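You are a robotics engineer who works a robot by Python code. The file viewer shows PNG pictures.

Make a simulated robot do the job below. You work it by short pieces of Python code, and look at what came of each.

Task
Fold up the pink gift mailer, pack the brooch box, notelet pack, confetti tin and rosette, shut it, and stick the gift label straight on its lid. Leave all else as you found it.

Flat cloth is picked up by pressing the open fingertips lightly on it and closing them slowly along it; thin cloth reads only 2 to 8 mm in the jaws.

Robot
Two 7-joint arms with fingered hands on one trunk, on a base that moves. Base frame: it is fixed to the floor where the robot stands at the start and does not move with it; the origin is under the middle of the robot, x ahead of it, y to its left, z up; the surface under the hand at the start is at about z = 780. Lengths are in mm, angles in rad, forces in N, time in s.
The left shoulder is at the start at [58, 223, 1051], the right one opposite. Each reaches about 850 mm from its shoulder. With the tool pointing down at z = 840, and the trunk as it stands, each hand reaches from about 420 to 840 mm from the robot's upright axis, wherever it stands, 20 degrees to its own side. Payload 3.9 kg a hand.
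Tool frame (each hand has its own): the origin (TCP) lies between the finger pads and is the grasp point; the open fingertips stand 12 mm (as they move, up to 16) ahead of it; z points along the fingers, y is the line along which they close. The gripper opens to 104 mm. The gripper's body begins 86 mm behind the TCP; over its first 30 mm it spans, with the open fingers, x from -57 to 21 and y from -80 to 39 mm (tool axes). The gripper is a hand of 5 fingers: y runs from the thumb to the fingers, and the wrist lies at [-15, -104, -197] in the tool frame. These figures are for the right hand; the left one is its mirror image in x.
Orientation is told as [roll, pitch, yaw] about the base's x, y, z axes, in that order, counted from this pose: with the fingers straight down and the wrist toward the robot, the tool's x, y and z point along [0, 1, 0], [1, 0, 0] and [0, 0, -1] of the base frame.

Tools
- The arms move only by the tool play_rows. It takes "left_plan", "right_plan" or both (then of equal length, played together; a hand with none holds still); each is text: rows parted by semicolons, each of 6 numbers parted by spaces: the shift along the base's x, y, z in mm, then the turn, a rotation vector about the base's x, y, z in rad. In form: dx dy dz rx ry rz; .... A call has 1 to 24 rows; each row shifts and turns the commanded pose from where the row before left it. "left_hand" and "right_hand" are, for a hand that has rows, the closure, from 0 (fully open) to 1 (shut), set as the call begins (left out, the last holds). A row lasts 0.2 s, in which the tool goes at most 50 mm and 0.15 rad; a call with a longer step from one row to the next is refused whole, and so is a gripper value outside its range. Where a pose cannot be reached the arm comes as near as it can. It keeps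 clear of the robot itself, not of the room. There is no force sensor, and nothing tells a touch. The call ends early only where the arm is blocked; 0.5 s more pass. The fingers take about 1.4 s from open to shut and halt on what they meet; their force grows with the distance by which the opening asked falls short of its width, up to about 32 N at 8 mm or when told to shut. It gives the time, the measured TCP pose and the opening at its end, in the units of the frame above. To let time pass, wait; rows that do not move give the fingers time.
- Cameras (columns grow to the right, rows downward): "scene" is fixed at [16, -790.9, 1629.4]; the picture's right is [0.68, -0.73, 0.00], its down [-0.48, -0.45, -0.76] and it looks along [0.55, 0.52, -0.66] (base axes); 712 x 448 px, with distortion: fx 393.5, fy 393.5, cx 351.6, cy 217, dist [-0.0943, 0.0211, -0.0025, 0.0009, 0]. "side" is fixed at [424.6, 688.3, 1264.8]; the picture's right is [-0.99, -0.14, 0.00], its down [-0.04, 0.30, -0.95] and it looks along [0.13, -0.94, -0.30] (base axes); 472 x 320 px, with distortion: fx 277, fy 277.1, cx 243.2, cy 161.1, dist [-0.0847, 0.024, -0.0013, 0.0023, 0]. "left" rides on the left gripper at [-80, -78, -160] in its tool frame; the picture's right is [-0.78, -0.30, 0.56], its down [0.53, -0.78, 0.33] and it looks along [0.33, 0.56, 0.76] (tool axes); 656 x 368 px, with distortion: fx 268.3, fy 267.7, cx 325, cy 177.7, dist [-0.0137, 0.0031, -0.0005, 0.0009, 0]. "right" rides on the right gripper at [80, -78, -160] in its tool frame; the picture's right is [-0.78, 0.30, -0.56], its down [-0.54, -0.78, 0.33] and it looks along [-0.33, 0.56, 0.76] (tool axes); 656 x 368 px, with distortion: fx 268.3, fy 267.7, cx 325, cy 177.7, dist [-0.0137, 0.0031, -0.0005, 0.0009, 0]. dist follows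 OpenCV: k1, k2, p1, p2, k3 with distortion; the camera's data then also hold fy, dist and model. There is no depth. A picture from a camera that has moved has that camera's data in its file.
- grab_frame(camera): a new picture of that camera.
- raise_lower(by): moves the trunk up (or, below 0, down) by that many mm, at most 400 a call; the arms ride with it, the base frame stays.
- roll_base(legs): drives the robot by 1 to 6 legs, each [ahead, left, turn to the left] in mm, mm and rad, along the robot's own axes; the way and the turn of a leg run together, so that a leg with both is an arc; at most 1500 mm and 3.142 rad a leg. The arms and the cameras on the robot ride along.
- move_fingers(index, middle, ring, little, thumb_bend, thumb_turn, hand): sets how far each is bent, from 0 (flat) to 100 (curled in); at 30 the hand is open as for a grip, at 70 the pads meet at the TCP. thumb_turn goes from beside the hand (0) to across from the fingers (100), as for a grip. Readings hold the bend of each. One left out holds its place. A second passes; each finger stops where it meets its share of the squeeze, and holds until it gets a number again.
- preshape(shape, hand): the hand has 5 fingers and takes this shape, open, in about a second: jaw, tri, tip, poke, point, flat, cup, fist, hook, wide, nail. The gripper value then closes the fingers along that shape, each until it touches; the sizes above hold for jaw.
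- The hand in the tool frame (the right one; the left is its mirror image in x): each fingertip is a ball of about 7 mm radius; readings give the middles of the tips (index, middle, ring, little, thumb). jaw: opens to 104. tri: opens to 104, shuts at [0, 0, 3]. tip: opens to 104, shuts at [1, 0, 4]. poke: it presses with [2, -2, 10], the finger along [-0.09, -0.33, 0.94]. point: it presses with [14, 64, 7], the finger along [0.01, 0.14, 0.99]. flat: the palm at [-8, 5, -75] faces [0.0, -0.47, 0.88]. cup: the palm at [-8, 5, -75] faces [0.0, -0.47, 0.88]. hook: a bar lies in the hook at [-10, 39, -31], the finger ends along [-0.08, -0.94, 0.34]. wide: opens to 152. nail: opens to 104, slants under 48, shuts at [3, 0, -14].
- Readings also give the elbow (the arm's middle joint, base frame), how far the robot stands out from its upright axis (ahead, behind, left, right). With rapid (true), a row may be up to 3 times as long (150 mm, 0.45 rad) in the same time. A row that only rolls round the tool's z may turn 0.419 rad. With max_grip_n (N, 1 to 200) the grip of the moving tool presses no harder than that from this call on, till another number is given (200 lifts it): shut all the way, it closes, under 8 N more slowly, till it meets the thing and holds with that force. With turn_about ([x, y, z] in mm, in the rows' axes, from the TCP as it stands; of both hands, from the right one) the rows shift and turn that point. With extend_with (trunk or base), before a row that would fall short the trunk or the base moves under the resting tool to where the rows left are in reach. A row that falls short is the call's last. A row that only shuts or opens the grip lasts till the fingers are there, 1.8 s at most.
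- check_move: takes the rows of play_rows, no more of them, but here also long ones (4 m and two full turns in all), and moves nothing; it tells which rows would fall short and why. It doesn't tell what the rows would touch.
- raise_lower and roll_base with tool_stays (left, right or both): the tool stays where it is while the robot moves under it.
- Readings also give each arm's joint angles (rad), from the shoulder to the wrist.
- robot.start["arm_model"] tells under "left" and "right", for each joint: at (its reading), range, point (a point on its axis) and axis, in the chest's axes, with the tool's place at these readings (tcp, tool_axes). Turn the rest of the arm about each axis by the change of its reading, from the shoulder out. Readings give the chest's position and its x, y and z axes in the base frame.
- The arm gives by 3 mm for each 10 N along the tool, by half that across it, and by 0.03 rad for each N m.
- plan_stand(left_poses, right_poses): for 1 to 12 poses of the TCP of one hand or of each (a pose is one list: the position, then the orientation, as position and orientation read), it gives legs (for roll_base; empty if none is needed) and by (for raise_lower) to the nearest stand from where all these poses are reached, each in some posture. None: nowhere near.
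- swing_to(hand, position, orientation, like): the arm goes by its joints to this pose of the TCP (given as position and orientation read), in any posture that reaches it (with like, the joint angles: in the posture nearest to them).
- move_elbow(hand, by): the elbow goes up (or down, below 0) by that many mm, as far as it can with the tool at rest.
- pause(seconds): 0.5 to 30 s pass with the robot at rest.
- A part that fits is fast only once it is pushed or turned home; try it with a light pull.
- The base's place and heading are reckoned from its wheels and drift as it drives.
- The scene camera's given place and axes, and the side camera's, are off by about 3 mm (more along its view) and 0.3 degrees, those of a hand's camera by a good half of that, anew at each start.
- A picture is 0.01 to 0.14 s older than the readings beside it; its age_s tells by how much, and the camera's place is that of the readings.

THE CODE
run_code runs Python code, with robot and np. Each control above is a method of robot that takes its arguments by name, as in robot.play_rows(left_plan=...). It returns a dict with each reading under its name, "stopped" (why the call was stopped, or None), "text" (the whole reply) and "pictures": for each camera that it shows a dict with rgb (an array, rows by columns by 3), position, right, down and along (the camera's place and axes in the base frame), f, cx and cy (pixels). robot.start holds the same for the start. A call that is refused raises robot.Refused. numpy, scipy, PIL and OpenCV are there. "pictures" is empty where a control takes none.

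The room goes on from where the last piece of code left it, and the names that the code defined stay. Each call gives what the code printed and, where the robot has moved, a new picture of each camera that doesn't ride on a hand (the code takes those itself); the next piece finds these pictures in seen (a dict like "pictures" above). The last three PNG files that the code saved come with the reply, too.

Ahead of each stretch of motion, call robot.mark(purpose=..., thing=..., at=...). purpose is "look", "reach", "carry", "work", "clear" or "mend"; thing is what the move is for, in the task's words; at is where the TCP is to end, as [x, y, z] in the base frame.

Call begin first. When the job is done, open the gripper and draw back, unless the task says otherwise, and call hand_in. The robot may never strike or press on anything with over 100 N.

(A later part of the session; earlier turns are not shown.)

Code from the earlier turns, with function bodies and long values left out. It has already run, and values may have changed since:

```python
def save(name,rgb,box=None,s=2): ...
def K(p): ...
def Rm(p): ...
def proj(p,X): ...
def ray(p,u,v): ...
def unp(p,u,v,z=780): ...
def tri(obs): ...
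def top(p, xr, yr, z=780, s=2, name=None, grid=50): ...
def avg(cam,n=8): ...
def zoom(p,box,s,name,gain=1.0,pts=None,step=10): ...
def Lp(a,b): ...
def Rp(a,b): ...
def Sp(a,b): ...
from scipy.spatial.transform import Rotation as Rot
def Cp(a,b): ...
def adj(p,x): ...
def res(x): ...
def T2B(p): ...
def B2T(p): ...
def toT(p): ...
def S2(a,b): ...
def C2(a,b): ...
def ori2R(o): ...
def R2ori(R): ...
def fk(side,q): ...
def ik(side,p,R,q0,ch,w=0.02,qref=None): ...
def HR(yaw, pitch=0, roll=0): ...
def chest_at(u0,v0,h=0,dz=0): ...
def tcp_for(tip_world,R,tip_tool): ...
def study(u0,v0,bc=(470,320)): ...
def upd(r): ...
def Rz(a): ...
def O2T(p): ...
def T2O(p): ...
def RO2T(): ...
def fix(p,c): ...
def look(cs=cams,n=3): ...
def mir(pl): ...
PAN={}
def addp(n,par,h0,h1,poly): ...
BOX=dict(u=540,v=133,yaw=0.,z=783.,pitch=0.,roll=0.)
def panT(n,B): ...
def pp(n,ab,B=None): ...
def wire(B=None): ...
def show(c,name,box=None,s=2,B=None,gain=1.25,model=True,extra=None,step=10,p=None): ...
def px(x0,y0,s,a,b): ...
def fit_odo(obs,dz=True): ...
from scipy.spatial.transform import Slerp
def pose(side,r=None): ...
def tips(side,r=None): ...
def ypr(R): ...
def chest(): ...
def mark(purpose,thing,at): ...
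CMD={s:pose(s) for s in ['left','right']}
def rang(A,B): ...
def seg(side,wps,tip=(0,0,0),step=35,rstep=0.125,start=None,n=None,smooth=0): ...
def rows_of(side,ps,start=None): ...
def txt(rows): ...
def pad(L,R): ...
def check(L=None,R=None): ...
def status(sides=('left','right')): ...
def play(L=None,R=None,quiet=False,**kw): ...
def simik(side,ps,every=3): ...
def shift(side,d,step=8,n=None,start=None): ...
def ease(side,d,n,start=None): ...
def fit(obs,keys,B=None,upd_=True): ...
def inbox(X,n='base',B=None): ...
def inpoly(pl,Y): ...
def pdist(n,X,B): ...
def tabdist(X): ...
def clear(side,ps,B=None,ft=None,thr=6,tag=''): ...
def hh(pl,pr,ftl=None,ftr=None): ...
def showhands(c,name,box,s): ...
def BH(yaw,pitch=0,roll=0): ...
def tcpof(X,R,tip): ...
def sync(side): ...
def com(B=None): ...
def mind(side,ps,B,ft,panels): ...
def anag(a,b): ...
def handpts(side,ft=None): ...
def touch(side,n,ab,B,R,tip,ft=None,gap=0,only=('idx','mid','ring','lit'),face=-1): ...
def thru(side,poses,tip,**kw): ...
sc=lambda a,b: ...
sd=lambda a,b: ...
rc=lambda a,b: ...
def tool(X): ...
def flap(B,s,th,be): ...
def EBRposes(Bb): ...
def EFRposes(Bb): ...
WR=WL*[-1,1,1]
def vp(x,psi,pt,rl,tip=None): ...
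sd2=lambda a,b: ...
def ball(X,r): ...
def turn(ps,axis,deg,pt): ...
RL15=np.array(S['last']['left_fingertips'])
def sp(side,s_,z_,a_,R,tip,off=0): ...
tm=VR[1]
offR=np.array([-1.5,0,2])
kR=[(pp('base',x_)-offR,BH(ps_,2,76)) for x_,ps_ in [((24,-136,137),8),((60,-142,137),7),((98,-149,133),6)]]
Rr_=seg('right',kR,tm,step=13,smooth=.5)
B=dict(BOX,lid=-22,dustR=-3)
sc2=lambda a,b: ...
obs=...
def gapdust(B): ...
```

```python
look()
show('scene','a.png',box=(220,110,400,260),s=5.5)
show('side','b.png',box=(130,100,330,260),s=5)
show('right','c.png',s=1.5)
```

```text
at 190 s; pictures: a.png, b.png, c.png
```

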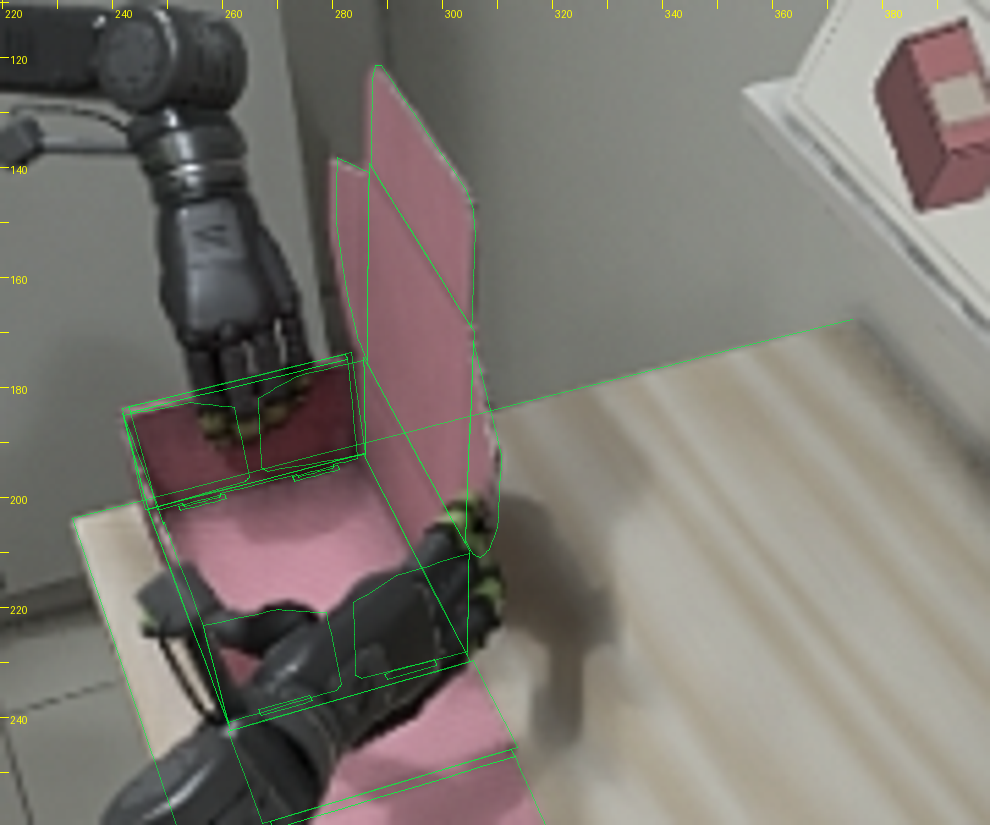

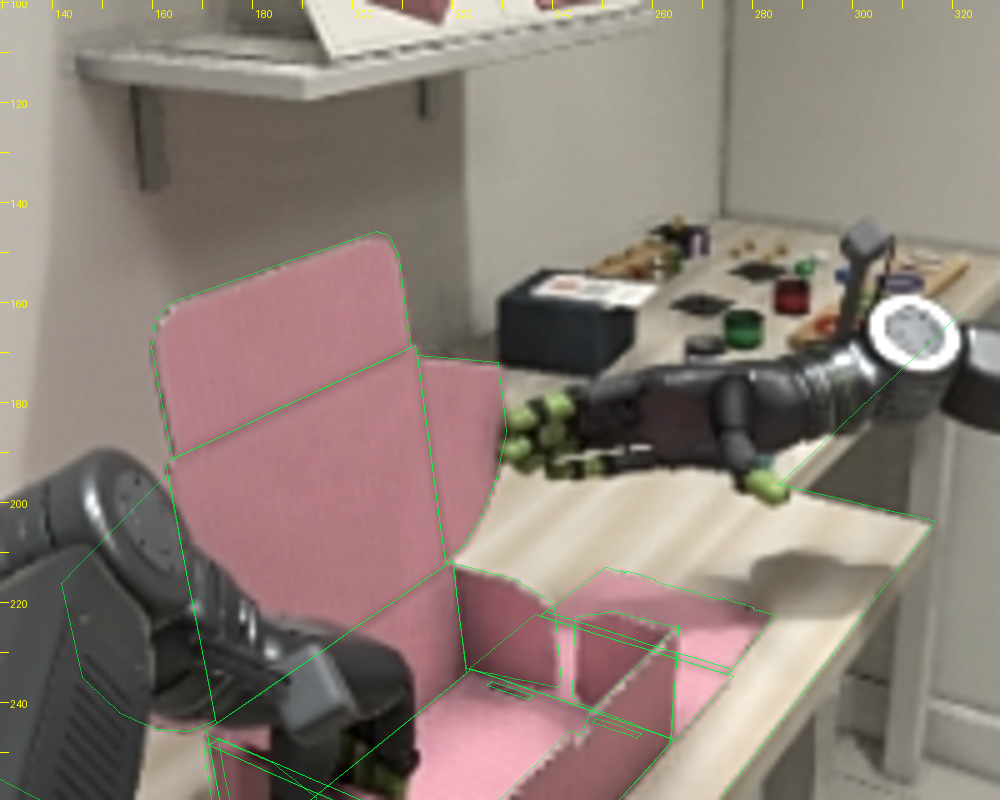

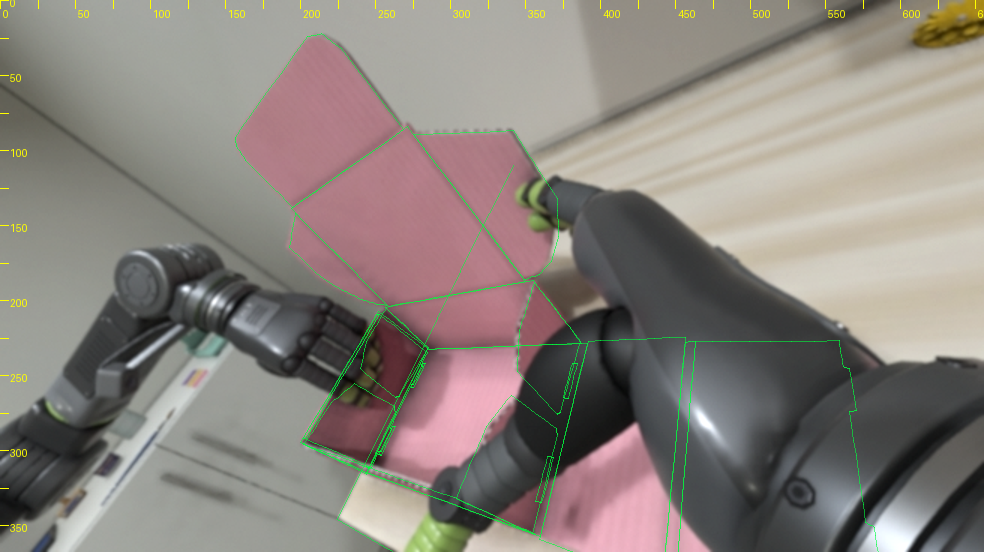

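```python
print(tm)
RV=CMD['right'][1]
Bl=dict(BOX,lid=-31,dustR=18)
w=[(pp('base',(79,-128,172)),RV),(pp('base',(86,-92,198)),RV)]
pe=touch('right','lid',(149+120,-80),Bl,RV,tm,face=1)
print(pe[0],inbox(pe[0]+RV@tm))
for l in (-5,-15,-31):
    Bl=dict(BOX,lid=l,dustR=18)
    pe=touch('right','lid',(149+120,-75),Bl,RV,tm,face=1); print(l,inbox(pe[0]+RV@tm).round(1)); clear('right',pe,Bl,thr=10)
for l in (-10,-13,-16,-20,-25):
    print(l,[gapdust(dict(BOX,lid=l,dustR=d)) for d in (15,20,25,30)])
```

```text
[-10.6  91.3  -6.9]
[540.71492339 219.72674739 968.94815308] [141.19677534 -80.         180.52385206]
-5 [ 89.7 -75.  197.4]
 | lid:midTIP 0i; dustR:litTIP 6i
-15 [110.3 -75.  193.7]
 | lid:midTIP 0i; dustR:litTIP 1i
-31 [141.2 -75.  180.5]
 | lid:ringTIP 0i; dustR:litTIP -7i
-10 [np.float64(5.4), np.float64(2.6), np.float64(-1.4), np.float64(-5.4)]
-13 [np.float64(6.4), np.float64(3.6), np.float64(0.8), np.float64(-3.2)]
-16 [np.float64(6.9), np.float64(4.7), np.float64(2.0), np.float64(-0.9)]
-20 [np.float64(7.5), np.float64(6.1), np.float64(3.6), np.float64(1.1)]
-25 [np.float64(8.2), np.float64(6.9), np.float64(5.6), np.float64(3.2)]
at 190 s; pictures: none, as the robot has not moved
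```

```python
w=[(pp('base',(76,-128,170)),RV),(pp('base',(84,-88,197)),RV),(pp('base',(110,-78,194)),RV),(pp('base',(139,-76,181)),RV)]
ps=seg('right',w,tm,step=20,smooth=0.4); print(len(ps))
mark('work','pink gift mailer lid (lean it back)',ps[-1][0])
play(R=ps)
look()
Bl=dict(BOX,lid=-30,dustR=15)
show('scene','a.png',box=(220,110,400,260),s=5.5,B=Bl)
show('side','b.png',box=(130,130,330,290),s=5,B=Bl)
show('right','c.png',s=1.5,B=Bl)
```

```text
8
left tcp [477.6 399.7 834.9] [-93.9   4.2   0.3] err [ 0.3 -1.   5.7] [-0.2 -0.3  0.2] q [ 1.48  0.63 -1.28  1.54  1.87 -1.19 -0.83] gap 3.2 bend [68.0, 69.0, 71.0, 71.0, 67.0, 100.0]
   tips [[473.2, 389.6, 832.3], [488.0, 390.9, 831.4], [505.4, 391.8, 836.1], [520.2, 392.9, 848.2], [477.2, 409.3, 832.8]]
right tcp [536.9 225.1 970.6] [ 1.8  2.5 75.9] err [-1.6  1.3  1.2] [-0.1 -0.5 -0.1] q [ 1.01  0.88 -0.72  1.79  1.74 -0.56  0.84] gap 154.7 bend [11.0, 10.0, 12.0, 1.0, 0.0, 100.0]
   tips [[621.3, 218.7, 987.4], [629.6, 218.2, 965.5], [622.2, 204.9, 951.3], [616.0, 182.3, 938.9], [452.6, 207.8, 972.9]]
at 192 s; pictures: scene, side, a.png, b.png, c.png
```

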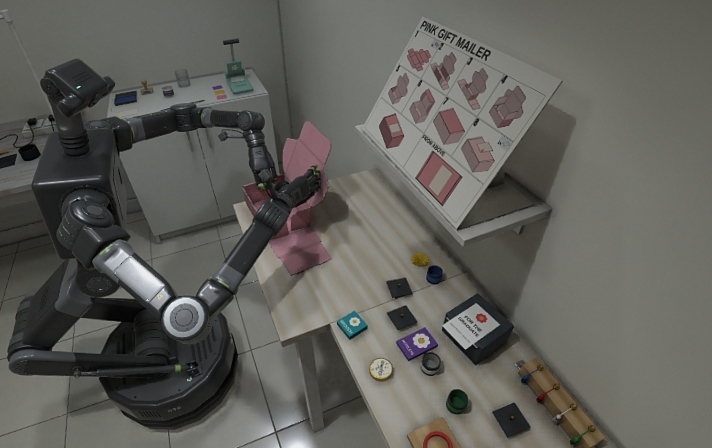

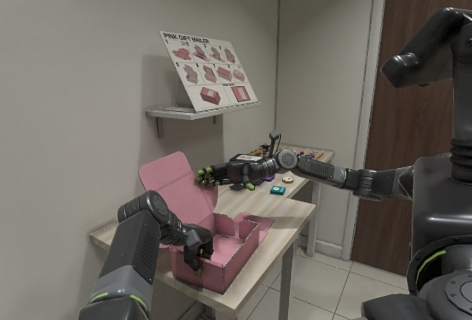

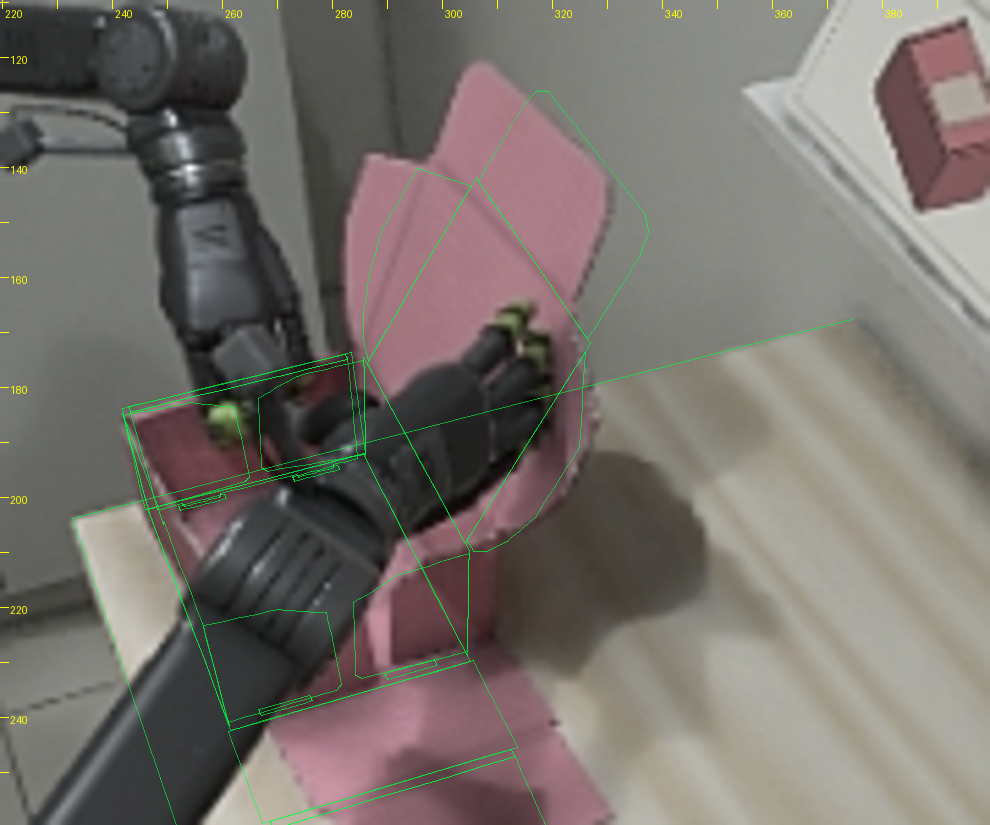

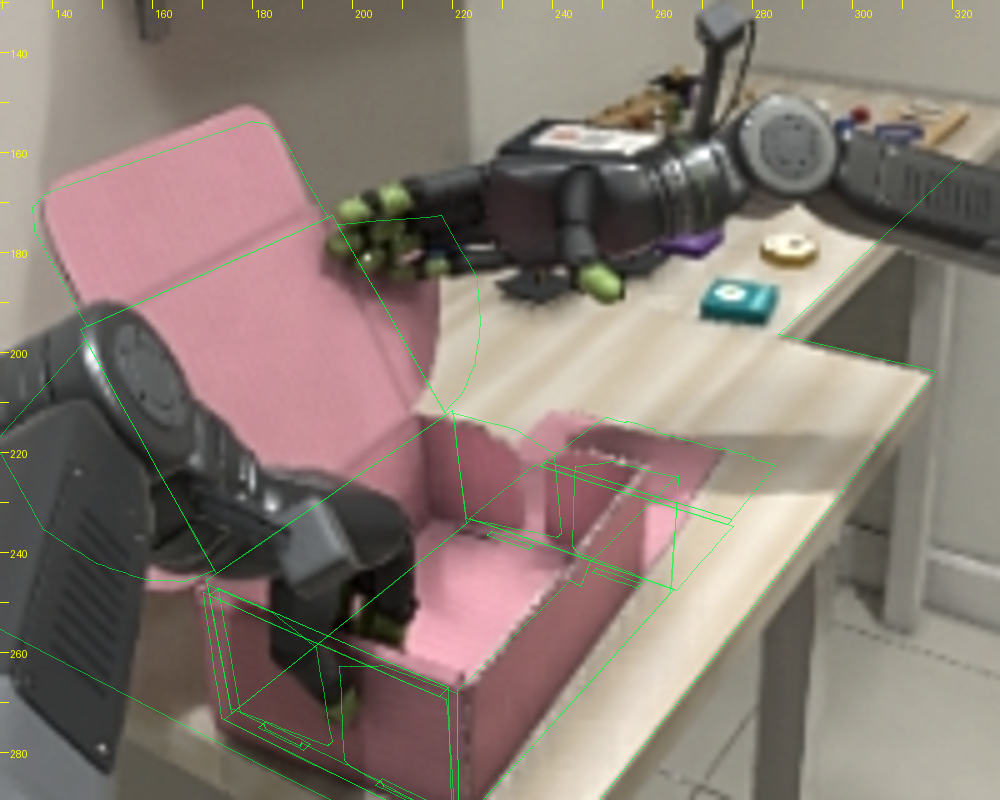

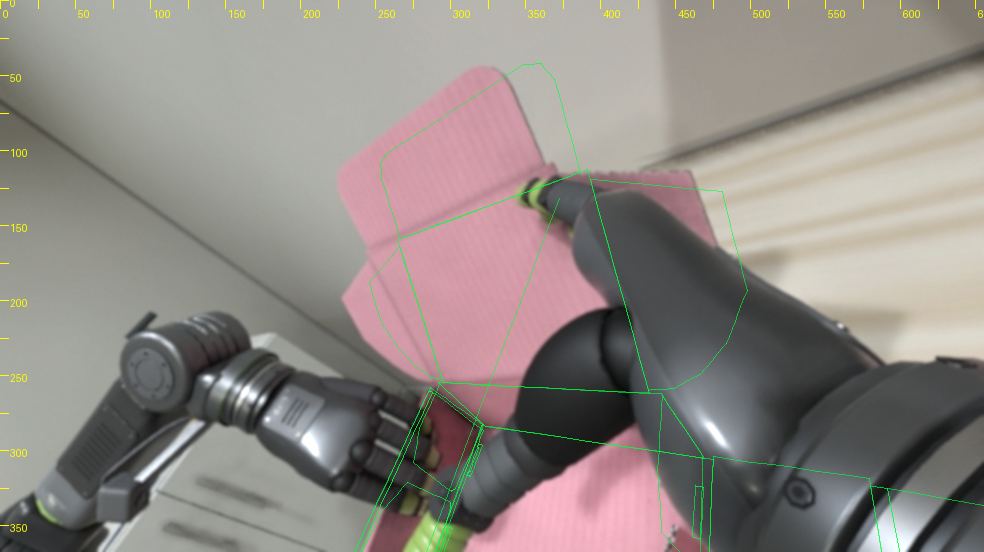

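```python
s5=lambda a,b:px(130,130,5,a,b)
obs=[('side',s5(648,463),'front',(-149.5,-105.5)),('side',s5(463,686),'front',(-149.5,105.5)),('side',s5(418,413),'back',(149,-104)),
('scene',sc2(555,722),'outR',(71,-189)),('scene',sc2(392,662),'earBR',(76,-171)),('scene',sc2(433,163),'lid',(288,95)),('right',rc(368,246),'lid',(288,95)),('right',rc(553,165),'lid',(288,-95)),('right',rc(690,171),'dustR',(257,-166))]
fit(obs,['u','v','yaw','lid','dustR'])
show('scene','a.png',box=(220,110,400,290),s=5.5)
show('side','b.png',box=(130,130,330,320),s=5)
show('right','c.png',s=1.5)
```

```text
{'u': 502.3, 'v': 296.6, 'yaw': 5.4, 'lid': -21.2, 'dustR': 8.5} res [-0.0, -0.1, -0.0, -0.5, -0.5, -0.8, 0.5, 0.3, -0.0, 0.2, 1.3, -1.1, 1.9, 2.0, -1.4, -0.1, 0.3, 0.4]
at 192 s; pictures: a.png, b.png, c.png
```

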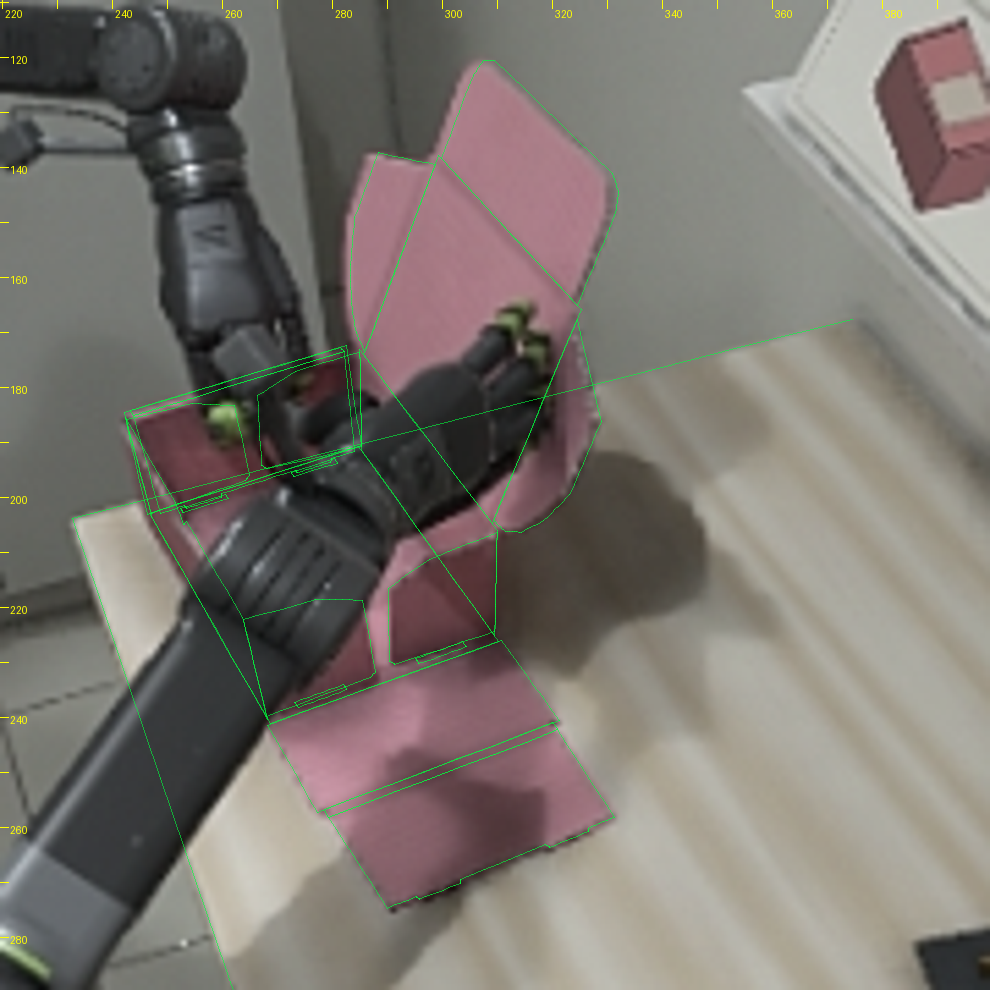

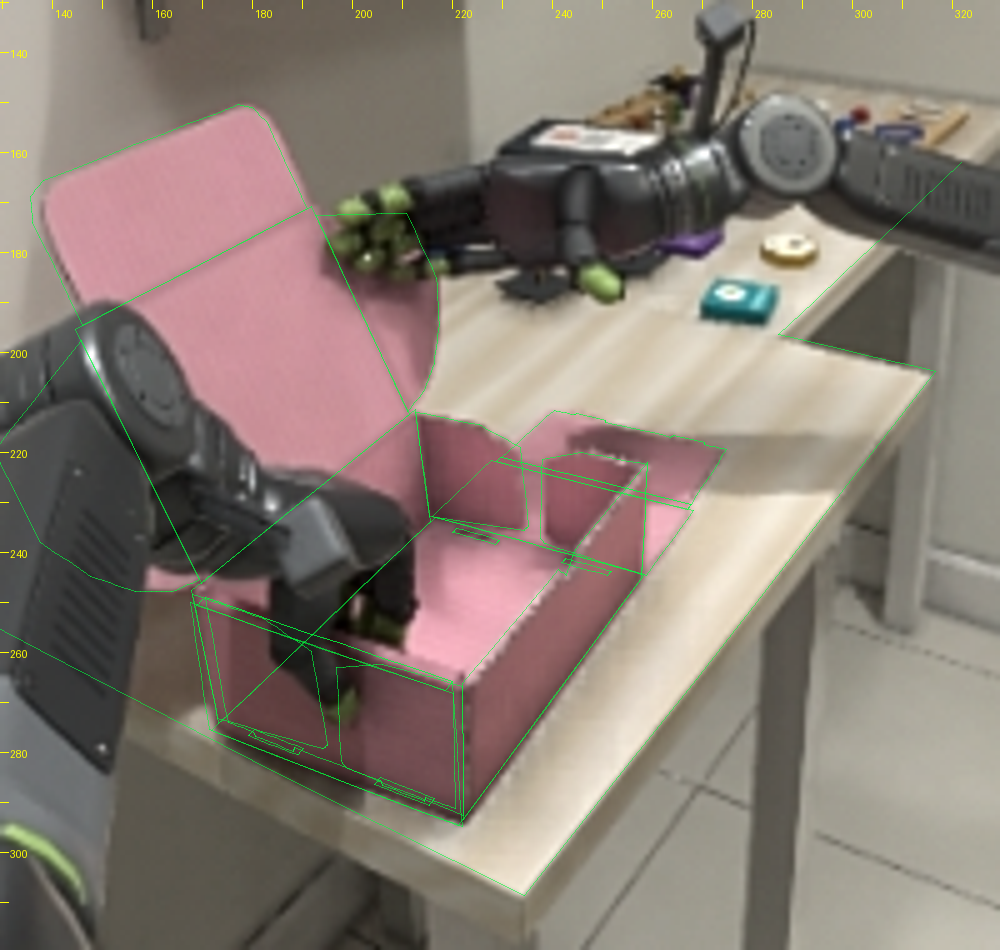

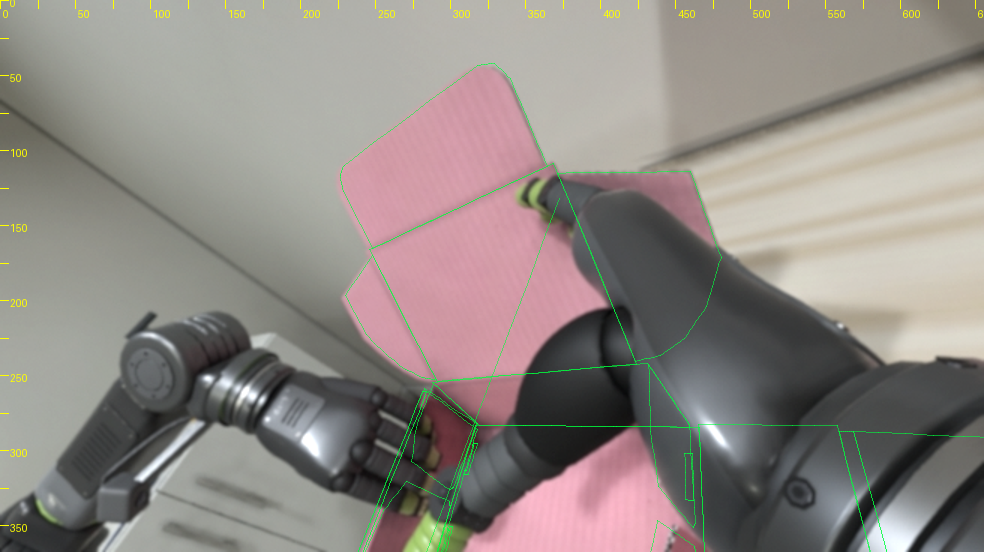

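```python
clear('right',pose('right'),thr=12)
print(inbox(pose('left')[0]), [inbox(t).round(0) for t in tips('left')])
RR15=np.array(RL15)*[-1,1,1]; print(RR15, WR)
Bt=dict(BOX,u=432,v=285,yaw=-2,lid=-13)
pl=pp('base',inbox(pose('left')[0]),Bt); print(pl)
RLn=HR(-98,4,0)
pL=np.array([pl[0],pl[1],834.0])
Rh=HR(88,34,0)
ph=tcpof(pp('base',(-19,-325,122),Bt),Rh,RR15[1]); print(ph[0])
p0,Rv=CMD['right']
w=[(p0+Rv@tm+np.array([-55,-25,10]),Rv),(pp('base',(20,-200,185),Bt),HR(40,22,40)),(ph[0]+Rh@tm,Rh)]
psR=seg('right',w,tm,step=40,smooth=1); print(len(psR))
n=len(psR)
pl0,Rl0=CMD['left']
psL=[(pl0+np.array([0,0,4.8*k/3]),Rl0) for k in (1,2,3)]
sl=Slerp([0,1],Rot.from_matrix([Rl0,RLn]))
for k in range(1,n-2):
    t=0.5-0.5*np.cos(np.pi*k/(n-3)); psL.append((psL[2][0]*(1-t)+pL*t,sl(t).as_matrix()))
check(psL,psR)
for k in range(0,n,2):
    t=0.5-0.5*np.cos(np.pi*max(k-2,0)/(n-3)); Bk=dict(BOX,u=BOX['u']*(1-t)+432*t,v=BOX['v']*(1-t)+285*t,yaw=5.4*(1-t)-2*t,lid=-13)
    clear('right',psR[k],Bk,thr=20,tag=k); print(hh(psL[k],psR[k]))
simik('right',psR); simik('left',psL,6)
```

```text
| lid:midTIP 4i; dustR:litTIP 2i
[-14.88861195 104.92815452  51.9       ] [array([-20.,  95.,  49.]), array([-5., 95., 48.]), array([12., 94., 53.]), array([27., 94., 65.]), array([-14., 115.,  50.])]
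[[  9.9  78.3  -8. ]
 [-10.6  83.3  -3. ]
 [-29.6  79.8  -9. ]
 [-47.   65.2 -25.4]
 [  4.1  -9.1   2.3]] [[  5.6  82.6 -15.2]
 [-11.5  85.1 -13.4]
 [-27.2  82.4 -17. ]
 [-48.7  76.4 -35. ]
 [  0.6 -82.5 -15.1]]
[420.78239758 390.38384019 834.9       ]
[ 388.72412334 -106.10919792  855.93211842]
15
every row is in reach
left fingertips at the last pose, as now bent (base frame): [[535.0, 192.0, 830.0], [549.0, 186.0, 830.0], [564.0, 180.0, 835.0], [579.0, 174.0, 847.0], [548.0, 207.0, 831.0]]
right fingertips at the last pose, as now bent (base frame): [[341.0, -184.0, 915.0], [363.0, -185.0, 915.0], [374.0, -203.0, 919.0], [382.0, -226.0, 930.0], [288.0, -318.0, 823.0]]
0 | dustR:midTIP 20i
palm-midTIP 190
2 | 
palm-midTIP 207
4 | 
ringP-midTIP 231
6 | 
ringP-midTIP 257
8 | 
midP-midTIP 283
10 | 
midP-midTIP 309
12 | 
midP-midTIP 339
14 | 
midP-midTIP 371
0 [ 0.93  1.   -0.67  1.89  1.81 -0.54  0.83] 0.0 elbow [ 161. -153.  926.] wrist [ 405.    9. 1005.]
3 [ 0.61  1.14 -0.32  1.92  2.17 -0.77  0.24] 0.0 elbow [  99. -178.  930.] wrist [ 369.  -64. 1007.]
6 [ 0.39  1.2  -0.03  1.83  2.33 -1.1  -0.24] 0.0 elbow [  66. -189.  939.] wrist [ 353. -133. 1017.]
9 [ 0.35  1.16  0.09  1.63  2.35 -1.43 -0.69] 0.0 elbow [  63. -185.  929.] wrist [ 355. -199. 1007.]
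12 [ 0.56  1.07 -0.    1.28  2.28 -1.78 -1.17] 0.0 elbow [  98. -171.  913.] wrist [ 380. -265.  975.]
14 [ 0.75  1.02 -0.09  1.01  2.17 -2.01 -1.52] 0.0 elbow [ 132. -163.  919.] wrist [ 397. -303.  961.]
0 [ 1.48  0.62 -1.28  1.54  1.87 -1.19 -0.83] 0.0 elbow [295. 737. 985.] wrist [ 501.  517. 1020.]
6 [ 1.48  0.64 -1.28  1.6   1.86 -1.18 -0.8 ] 0.0 elbow [292. 742. 986.] wrist [ 489.  514. 1023.]
12 [ 1.47  0.68 -1.29  1.74  1.85 -1.16 -0.74] 0.0 elbow [284. 753. 984.] wrist [ 455.  506. 1023.]
14 [ 1.47  0.68 -1.29  1.76  1.85 -1.16 -0.74] 0.0 elbow [283. 753. 984.] wrist [ 452.  505. 1023.]
at 192 s; pictures: scene, side
```

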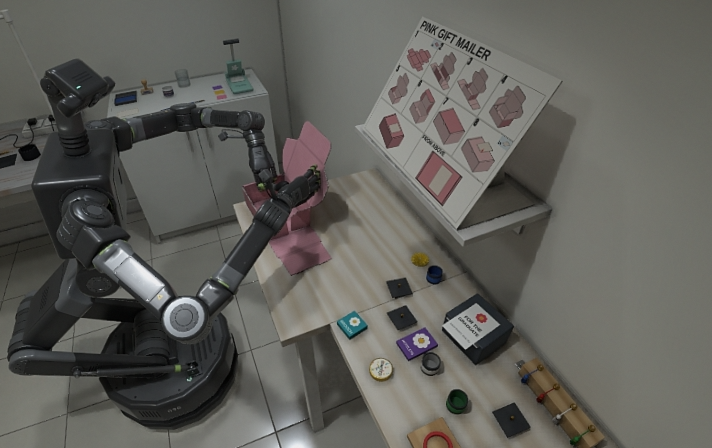

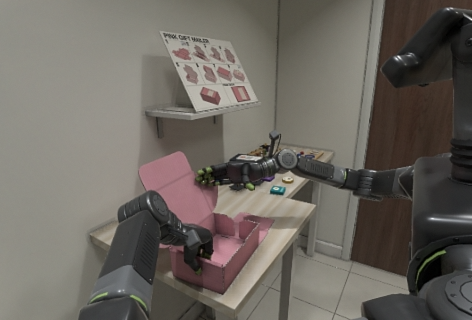

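```python
print([j['range'] for j in robot.start['arm_model']['right']['joints']] if 'joints' in robot.start['arm_model']['right'] else robot.start['arm_model']['right'])
def rollpath(B,a0=-14):
    H=lambda p:HR(90+B['yaw'],p,0)
    pts=[(-185,-22,40),(-150,-26,40),(-126,-16,40),(-117,22,37),(-104,58,33),(-80,88,29),(-45,110,28),(0,116,28),(32,110,28),(54,97,28),(69,82,28)]
    return [tcpof(pp('base',(a0,-(109.5-s),z),B),H(p),RR15[1]) for s,z,p in pts]
rp=rollpath(Bt)
simik('right',psR+thru('right',rp,RR15[1],start=psR[-1],step=30),every=2)
```

```text
{'at': [0.42516, 1.16483, 0.51121, 2.1204, 1.2898, -1.83836, 0.33196], 'range': [[-1.15192, 2.96706], [-0.40143, 2.56563], [-2.56563, 2.56563], [0.03491, 2.51327], [-2.86234, 2.86234], [-2.00713, 2.00713], [-3.00197, 3.00197]], 'point': [[38.4, -151.4, 0.7], [38.3, -220.9, 0.9], [54.4, -311.3, -34.3], [103.9, -526.0, -100.9], [155.0, -513.0, -17.3], [244.1, -447.9, 156.2], [284.1, -448.0, 118.5]], 'axis': [[-0.0003, -1.0, 0.002], [-0.9104, -0.0005, -0.4138], [0.1631, -0.9195, -0.3577], [-0.7771, -0.3431, 0.5277], [0.4332, 0.3167, 0.8438], [0.2232, -0.9448, 0.24], [0.7276, -0.0023, -0.686]], 'slides': [False, False, False, False, False, False, False], 'tcp': [380.2, -433.5, -20.7], 'tool_axes': [[0.0003, 1.0, -0.003], [0.9857, 0.0002, 0.1683], [0.1683, -0.003, -0.9857]]}
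0 [ 0.93  1.   -0.67  1.89  1.81 -0.54  0.83] 0.0 elbow [ 161. -153.  926.] wrist [ 405.    9. 1005.]
2 [ 0.71  1.11 -0.44  1.94  2.07 -0.66  0.45] 0.0 elbow [ 114. -174.  930.] wrist [ 375.  -38. 1006.]
4 [ 0.53  1.16 -0.21  1.89  2.25 -0.88  0.06] 0.0 elbow [  86. -182.  932.] wrist [ 363.  -88. 1009.]
6 [ 0.39  1.2  -0.03  1.83  2.33 -1.1  -0.24] 0.0 elbow [  66. -189.  939.] wrist [ 353. -133. 1017.]
8 [ 0.33  1.2   0.08  1.73  2.35 -1.32 -0.52] 0.0 elbow [  58. -189.  939.] wrist [ 350. -175. 1020.]
10 [ 0.4   1.13  0.06  1.52  2.34 -1.55 -0.85] 0.0 elbow [  72. -180.  921.] wrist [ 363. -222.  994.]
12 [ 0.56  1.07 -0.    1.28  2.28 -1.78 -1.17] 0.0 elbow [  98. -171.  913.] wrist [ 380. -265.  975.]
14 [ 0.75  1.02 -0.09  1.01  2.17 -2.01 -1.52] 0.0 elbow [ 132. -163.  919.] wrist [ 397. -303.  961.]
16 [ 0.69  0.95 -0.11  0.94  2.13 -1.98 -1.65] 0.0 elbow [ 132. -149.  894.] wrist [ 399. -294.  894.]
18 [ 0.68  0.87 -0.16  0.8   2.07 -1.97 -1.81] 0.0 elbow [ 143. -131.  874.] wrist [ 401. -283.  826.]
20 [ 0.63  0.8  -0.16  0.82  2.06 -1.9  -1.85] 0.0 elbow [ 141. -117.  853.] wrist [ 404. -252.  786.]
22 [ 0.52  0.82 -0.11  1.13  2.11 -1.77 -1.66] 0.0 elbow [ 116. -123.  848.] wrist [ 405. -212.  825.]
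24 [ 0.52  0.91 -0.08  1.37  2.12 -1.7  -1.44] 0.0 elbow [ 109. -141.  867.] wrist [ 406. -189.  905.]
26 [ 0.58  0.93 -0.11  1.57  2.09 -1.62 -1.23] 0.0 elbow [ 117. -146.  879.] wrist [ 407. -143.  964.]
28 [ 0.63  0.89 -0.17  1.71  2.04 -1.52 -1.09] 0.0 elbow [ 131. -135.  872.] wrist [409. -88. 981.]
30 [ 0.64  0.8  -0.25  1.79  1.94 -1.43 -1.02] 0.0 elbow [ 142. -116.  854.] wrist [411. -33. 967.]
31 [ 0.62  0.76 -0.29  1.8   1.89 -1.39 -1.02] 0.0 elbow [ 144. -106.  843.] wrist [412. -12. 948.]
at 192 s; pictures: none, as the robot has not moved
```

```python
Rh=HR(74,34,0)
ph=tcpof(pp('base',(-19,-315,122),Bt),Rh,RR15[1])
w=[(p0+Rv@tm+np.array([-55,-25,10]),Rv),(pp('base',(20,-200,180),Bt),HR(34,20,40)),(ph[0]+Rh@tm,Rh)]
psR=seg('right',w,tm,step=40,smooth=1); n=len(psR); print(n)
psL=[(pl0+np.array([0,0,4.8*k/3]),Rl0) for k in (1,2,3)]
for k in range(1,n-2):
    t=0.5-0.5*np.cos(np.pi*k/(n-3)); psL.append((psL[2][0]*(1-t)+pL*t,sl(t).as_matrix()))
mark('carry','pink gift mailer (toward the table edge)',pL)
play(psL,psR)
look()
show('scene','a.png',box=(210,110,390,290),s=5.5,B=Bt)
show('side','b.png',box=(130,130,330,320),s=5,B=Bt)
show('right','c.png',s=1.5,B=Bt)
```

```text
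15
left tcp [421.7 391.1 834.8] [-97.5   4.2  -0.1] err [0.9 0.8 0.8] [-0.2  0.1  0.4] q [ 1.45  0.69 -1.27  1.76  1.84 -1.16 -0.74] gap 2.1 bend [68.0, 69.0, 71.0, 71.0, 68.0, 100.0]
   tips [[415.1, 382.5, 831.4], [432.3, 381.6, 831.3], [446.1, 382.1, 836.0], [463.2, 381.7, 848.5], [421.9, 400.8, 832.7]]
right tcp [371.7 -90.1 858.5] [74.  34.1 -0.3] err [-1.6  0.9  2.6] [ 0.1 -0.3 -0.2] q [ 0.24  1.12  0.24  1.39  2.31 -1.64 -1.39] gap 154.7 bend [11.0, 11.0, 12.0, 1.0, 0.0, 100.0]
   tips [[378.9, -26.1, 916.0], [402.2, -24.2, 914.3], [414.8, -40.2, 919.3], [426.7, -60.9, 930.7], [347.8, -165.2, 823.9]]
at 195 s; pictures: scene, side, a.png, b.png, c.png
```

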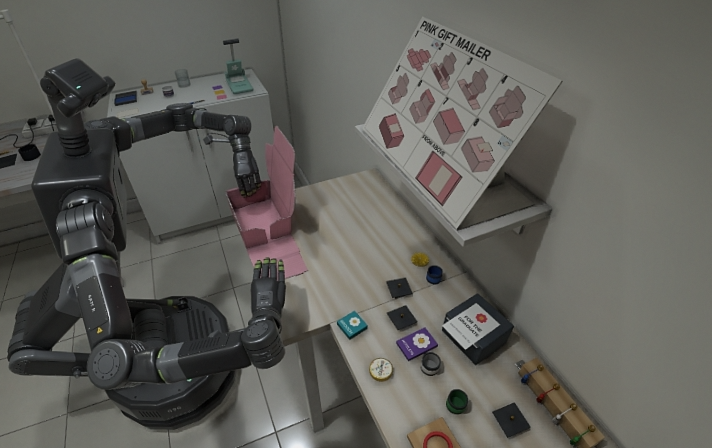

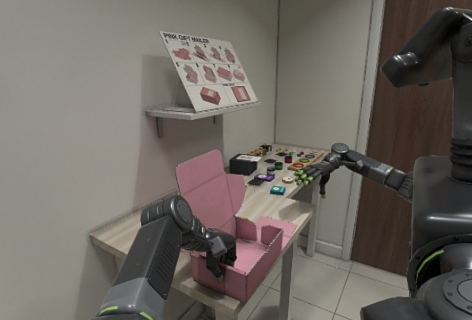

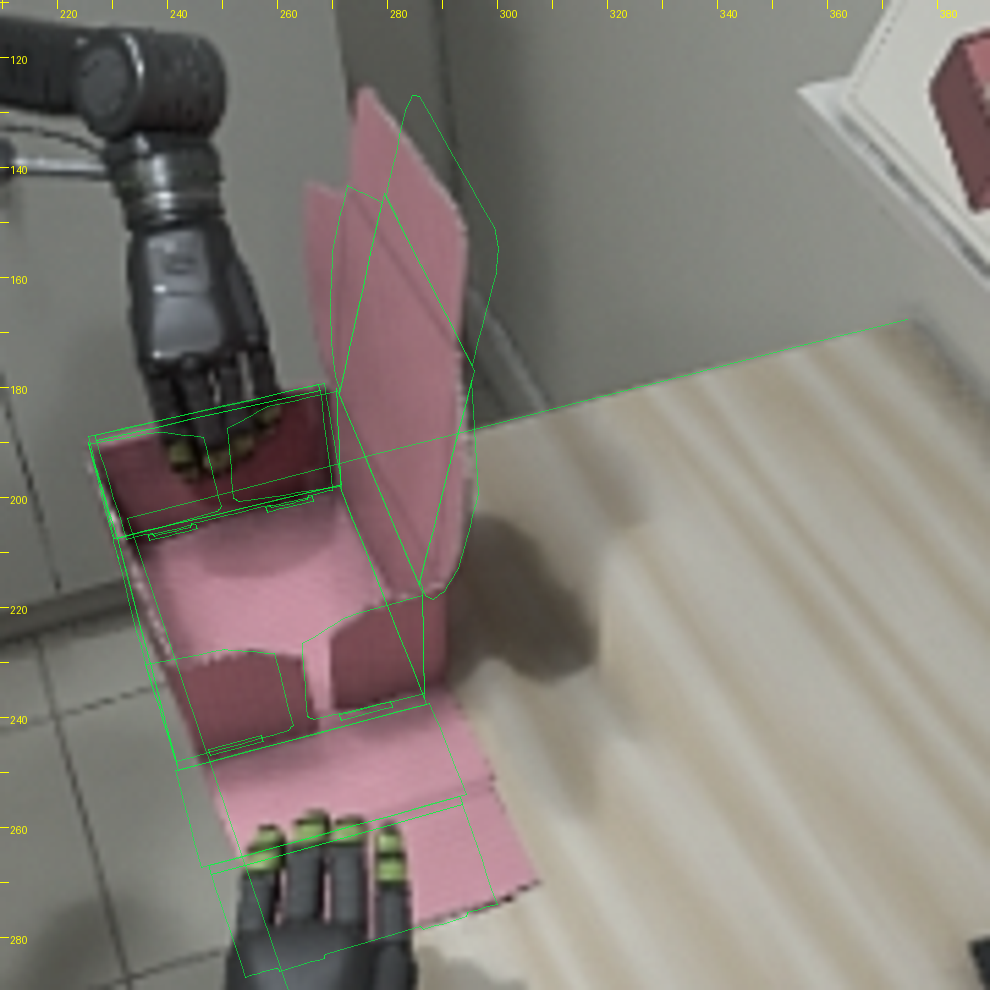

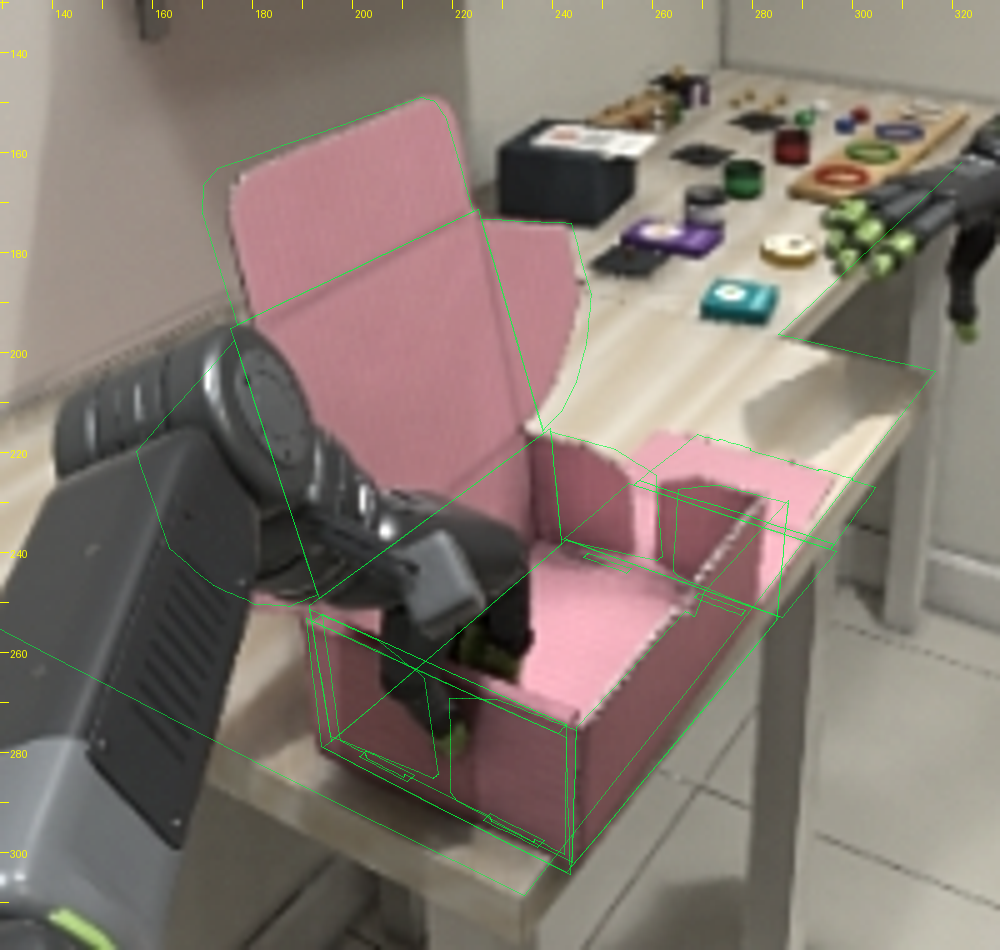

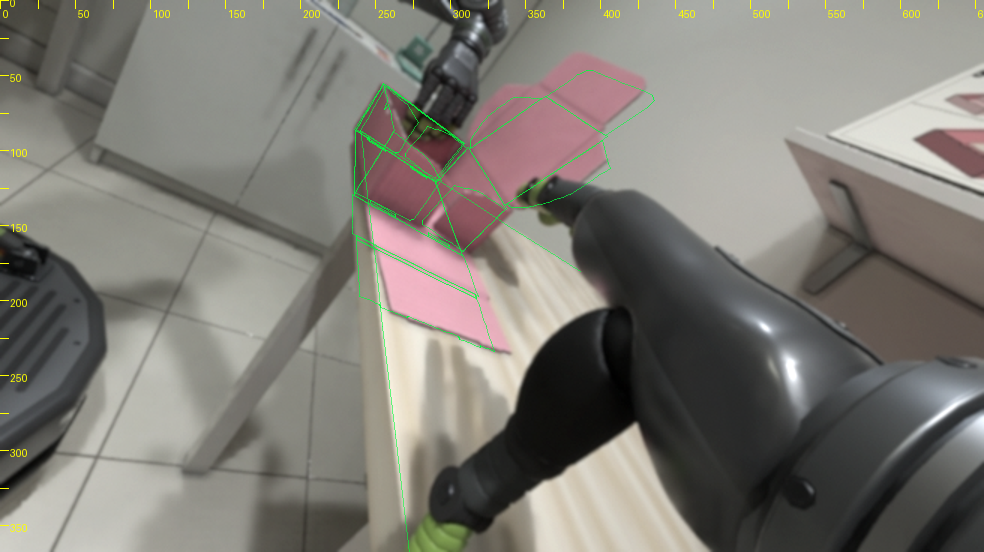

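```python
s6=lambda a,b:px(210,110,5.5,a,b)
obs=[('side',s5(764,503),'front',(-149.5,-105.5)),('side',s5(578,724),'front',(-149.5,105.5)),('side',s5(527,429),'back',(149,-104)),
('scene',s6(495,779),'outR',(71,-189)),('scene',s6(541,882),'inR',(66,-269)),('scene',s6(331,722),'earBR',(76,-171)),('scene',s6(346,194),'lid',(288,95)),('side',s5(480,211),'lid',(288,-95)),('side',s5(573,224),'dustR',(257,-166)),('side',s5(581,284),'dustR',(211,-166)),
('right',rc(511,352),'inR',(66,-269)),('right',rc(390,311),'inR',(-66,-269)),('right',rc(609,147),'dustR',(257,-166)),('right',rc(540,84),'lid',(288,95)),('right',rc(515,212),'back',(149,-104))]
fit(obs,['u','v','yaw','lid','dustR','back'])
print(gapdust(BOX))
show('scene','a.png',box=(210,110,390,290),s=5.5)
show('side','b.png',box=(130,130,330,320),s=5)
show('right','c.png',box=(220,20,450,250),s=4)
```

```text
{'u': 440.0, 'v': 286.1, 'yaw': 1.5, 'lid': -4.2, 'dustR': 15.1, 'back': 84.5} res [0.4, -2.4, -0.0, -0.5, -0.4, -0.5, 0.1, 0.4, -0.4, 0.2, 0.6, -2.3, 0.5, -1.2, -0.4, -0.6, -0.0, -0.1, 0.6, 2.2, 0.3, 1.5, -0.0, -0.4, -2.5, 7.9, -1.5, 0.1, -1.0, -0.5]
2.9
at 195 s; pictures: a.png, b.png, c.png
```

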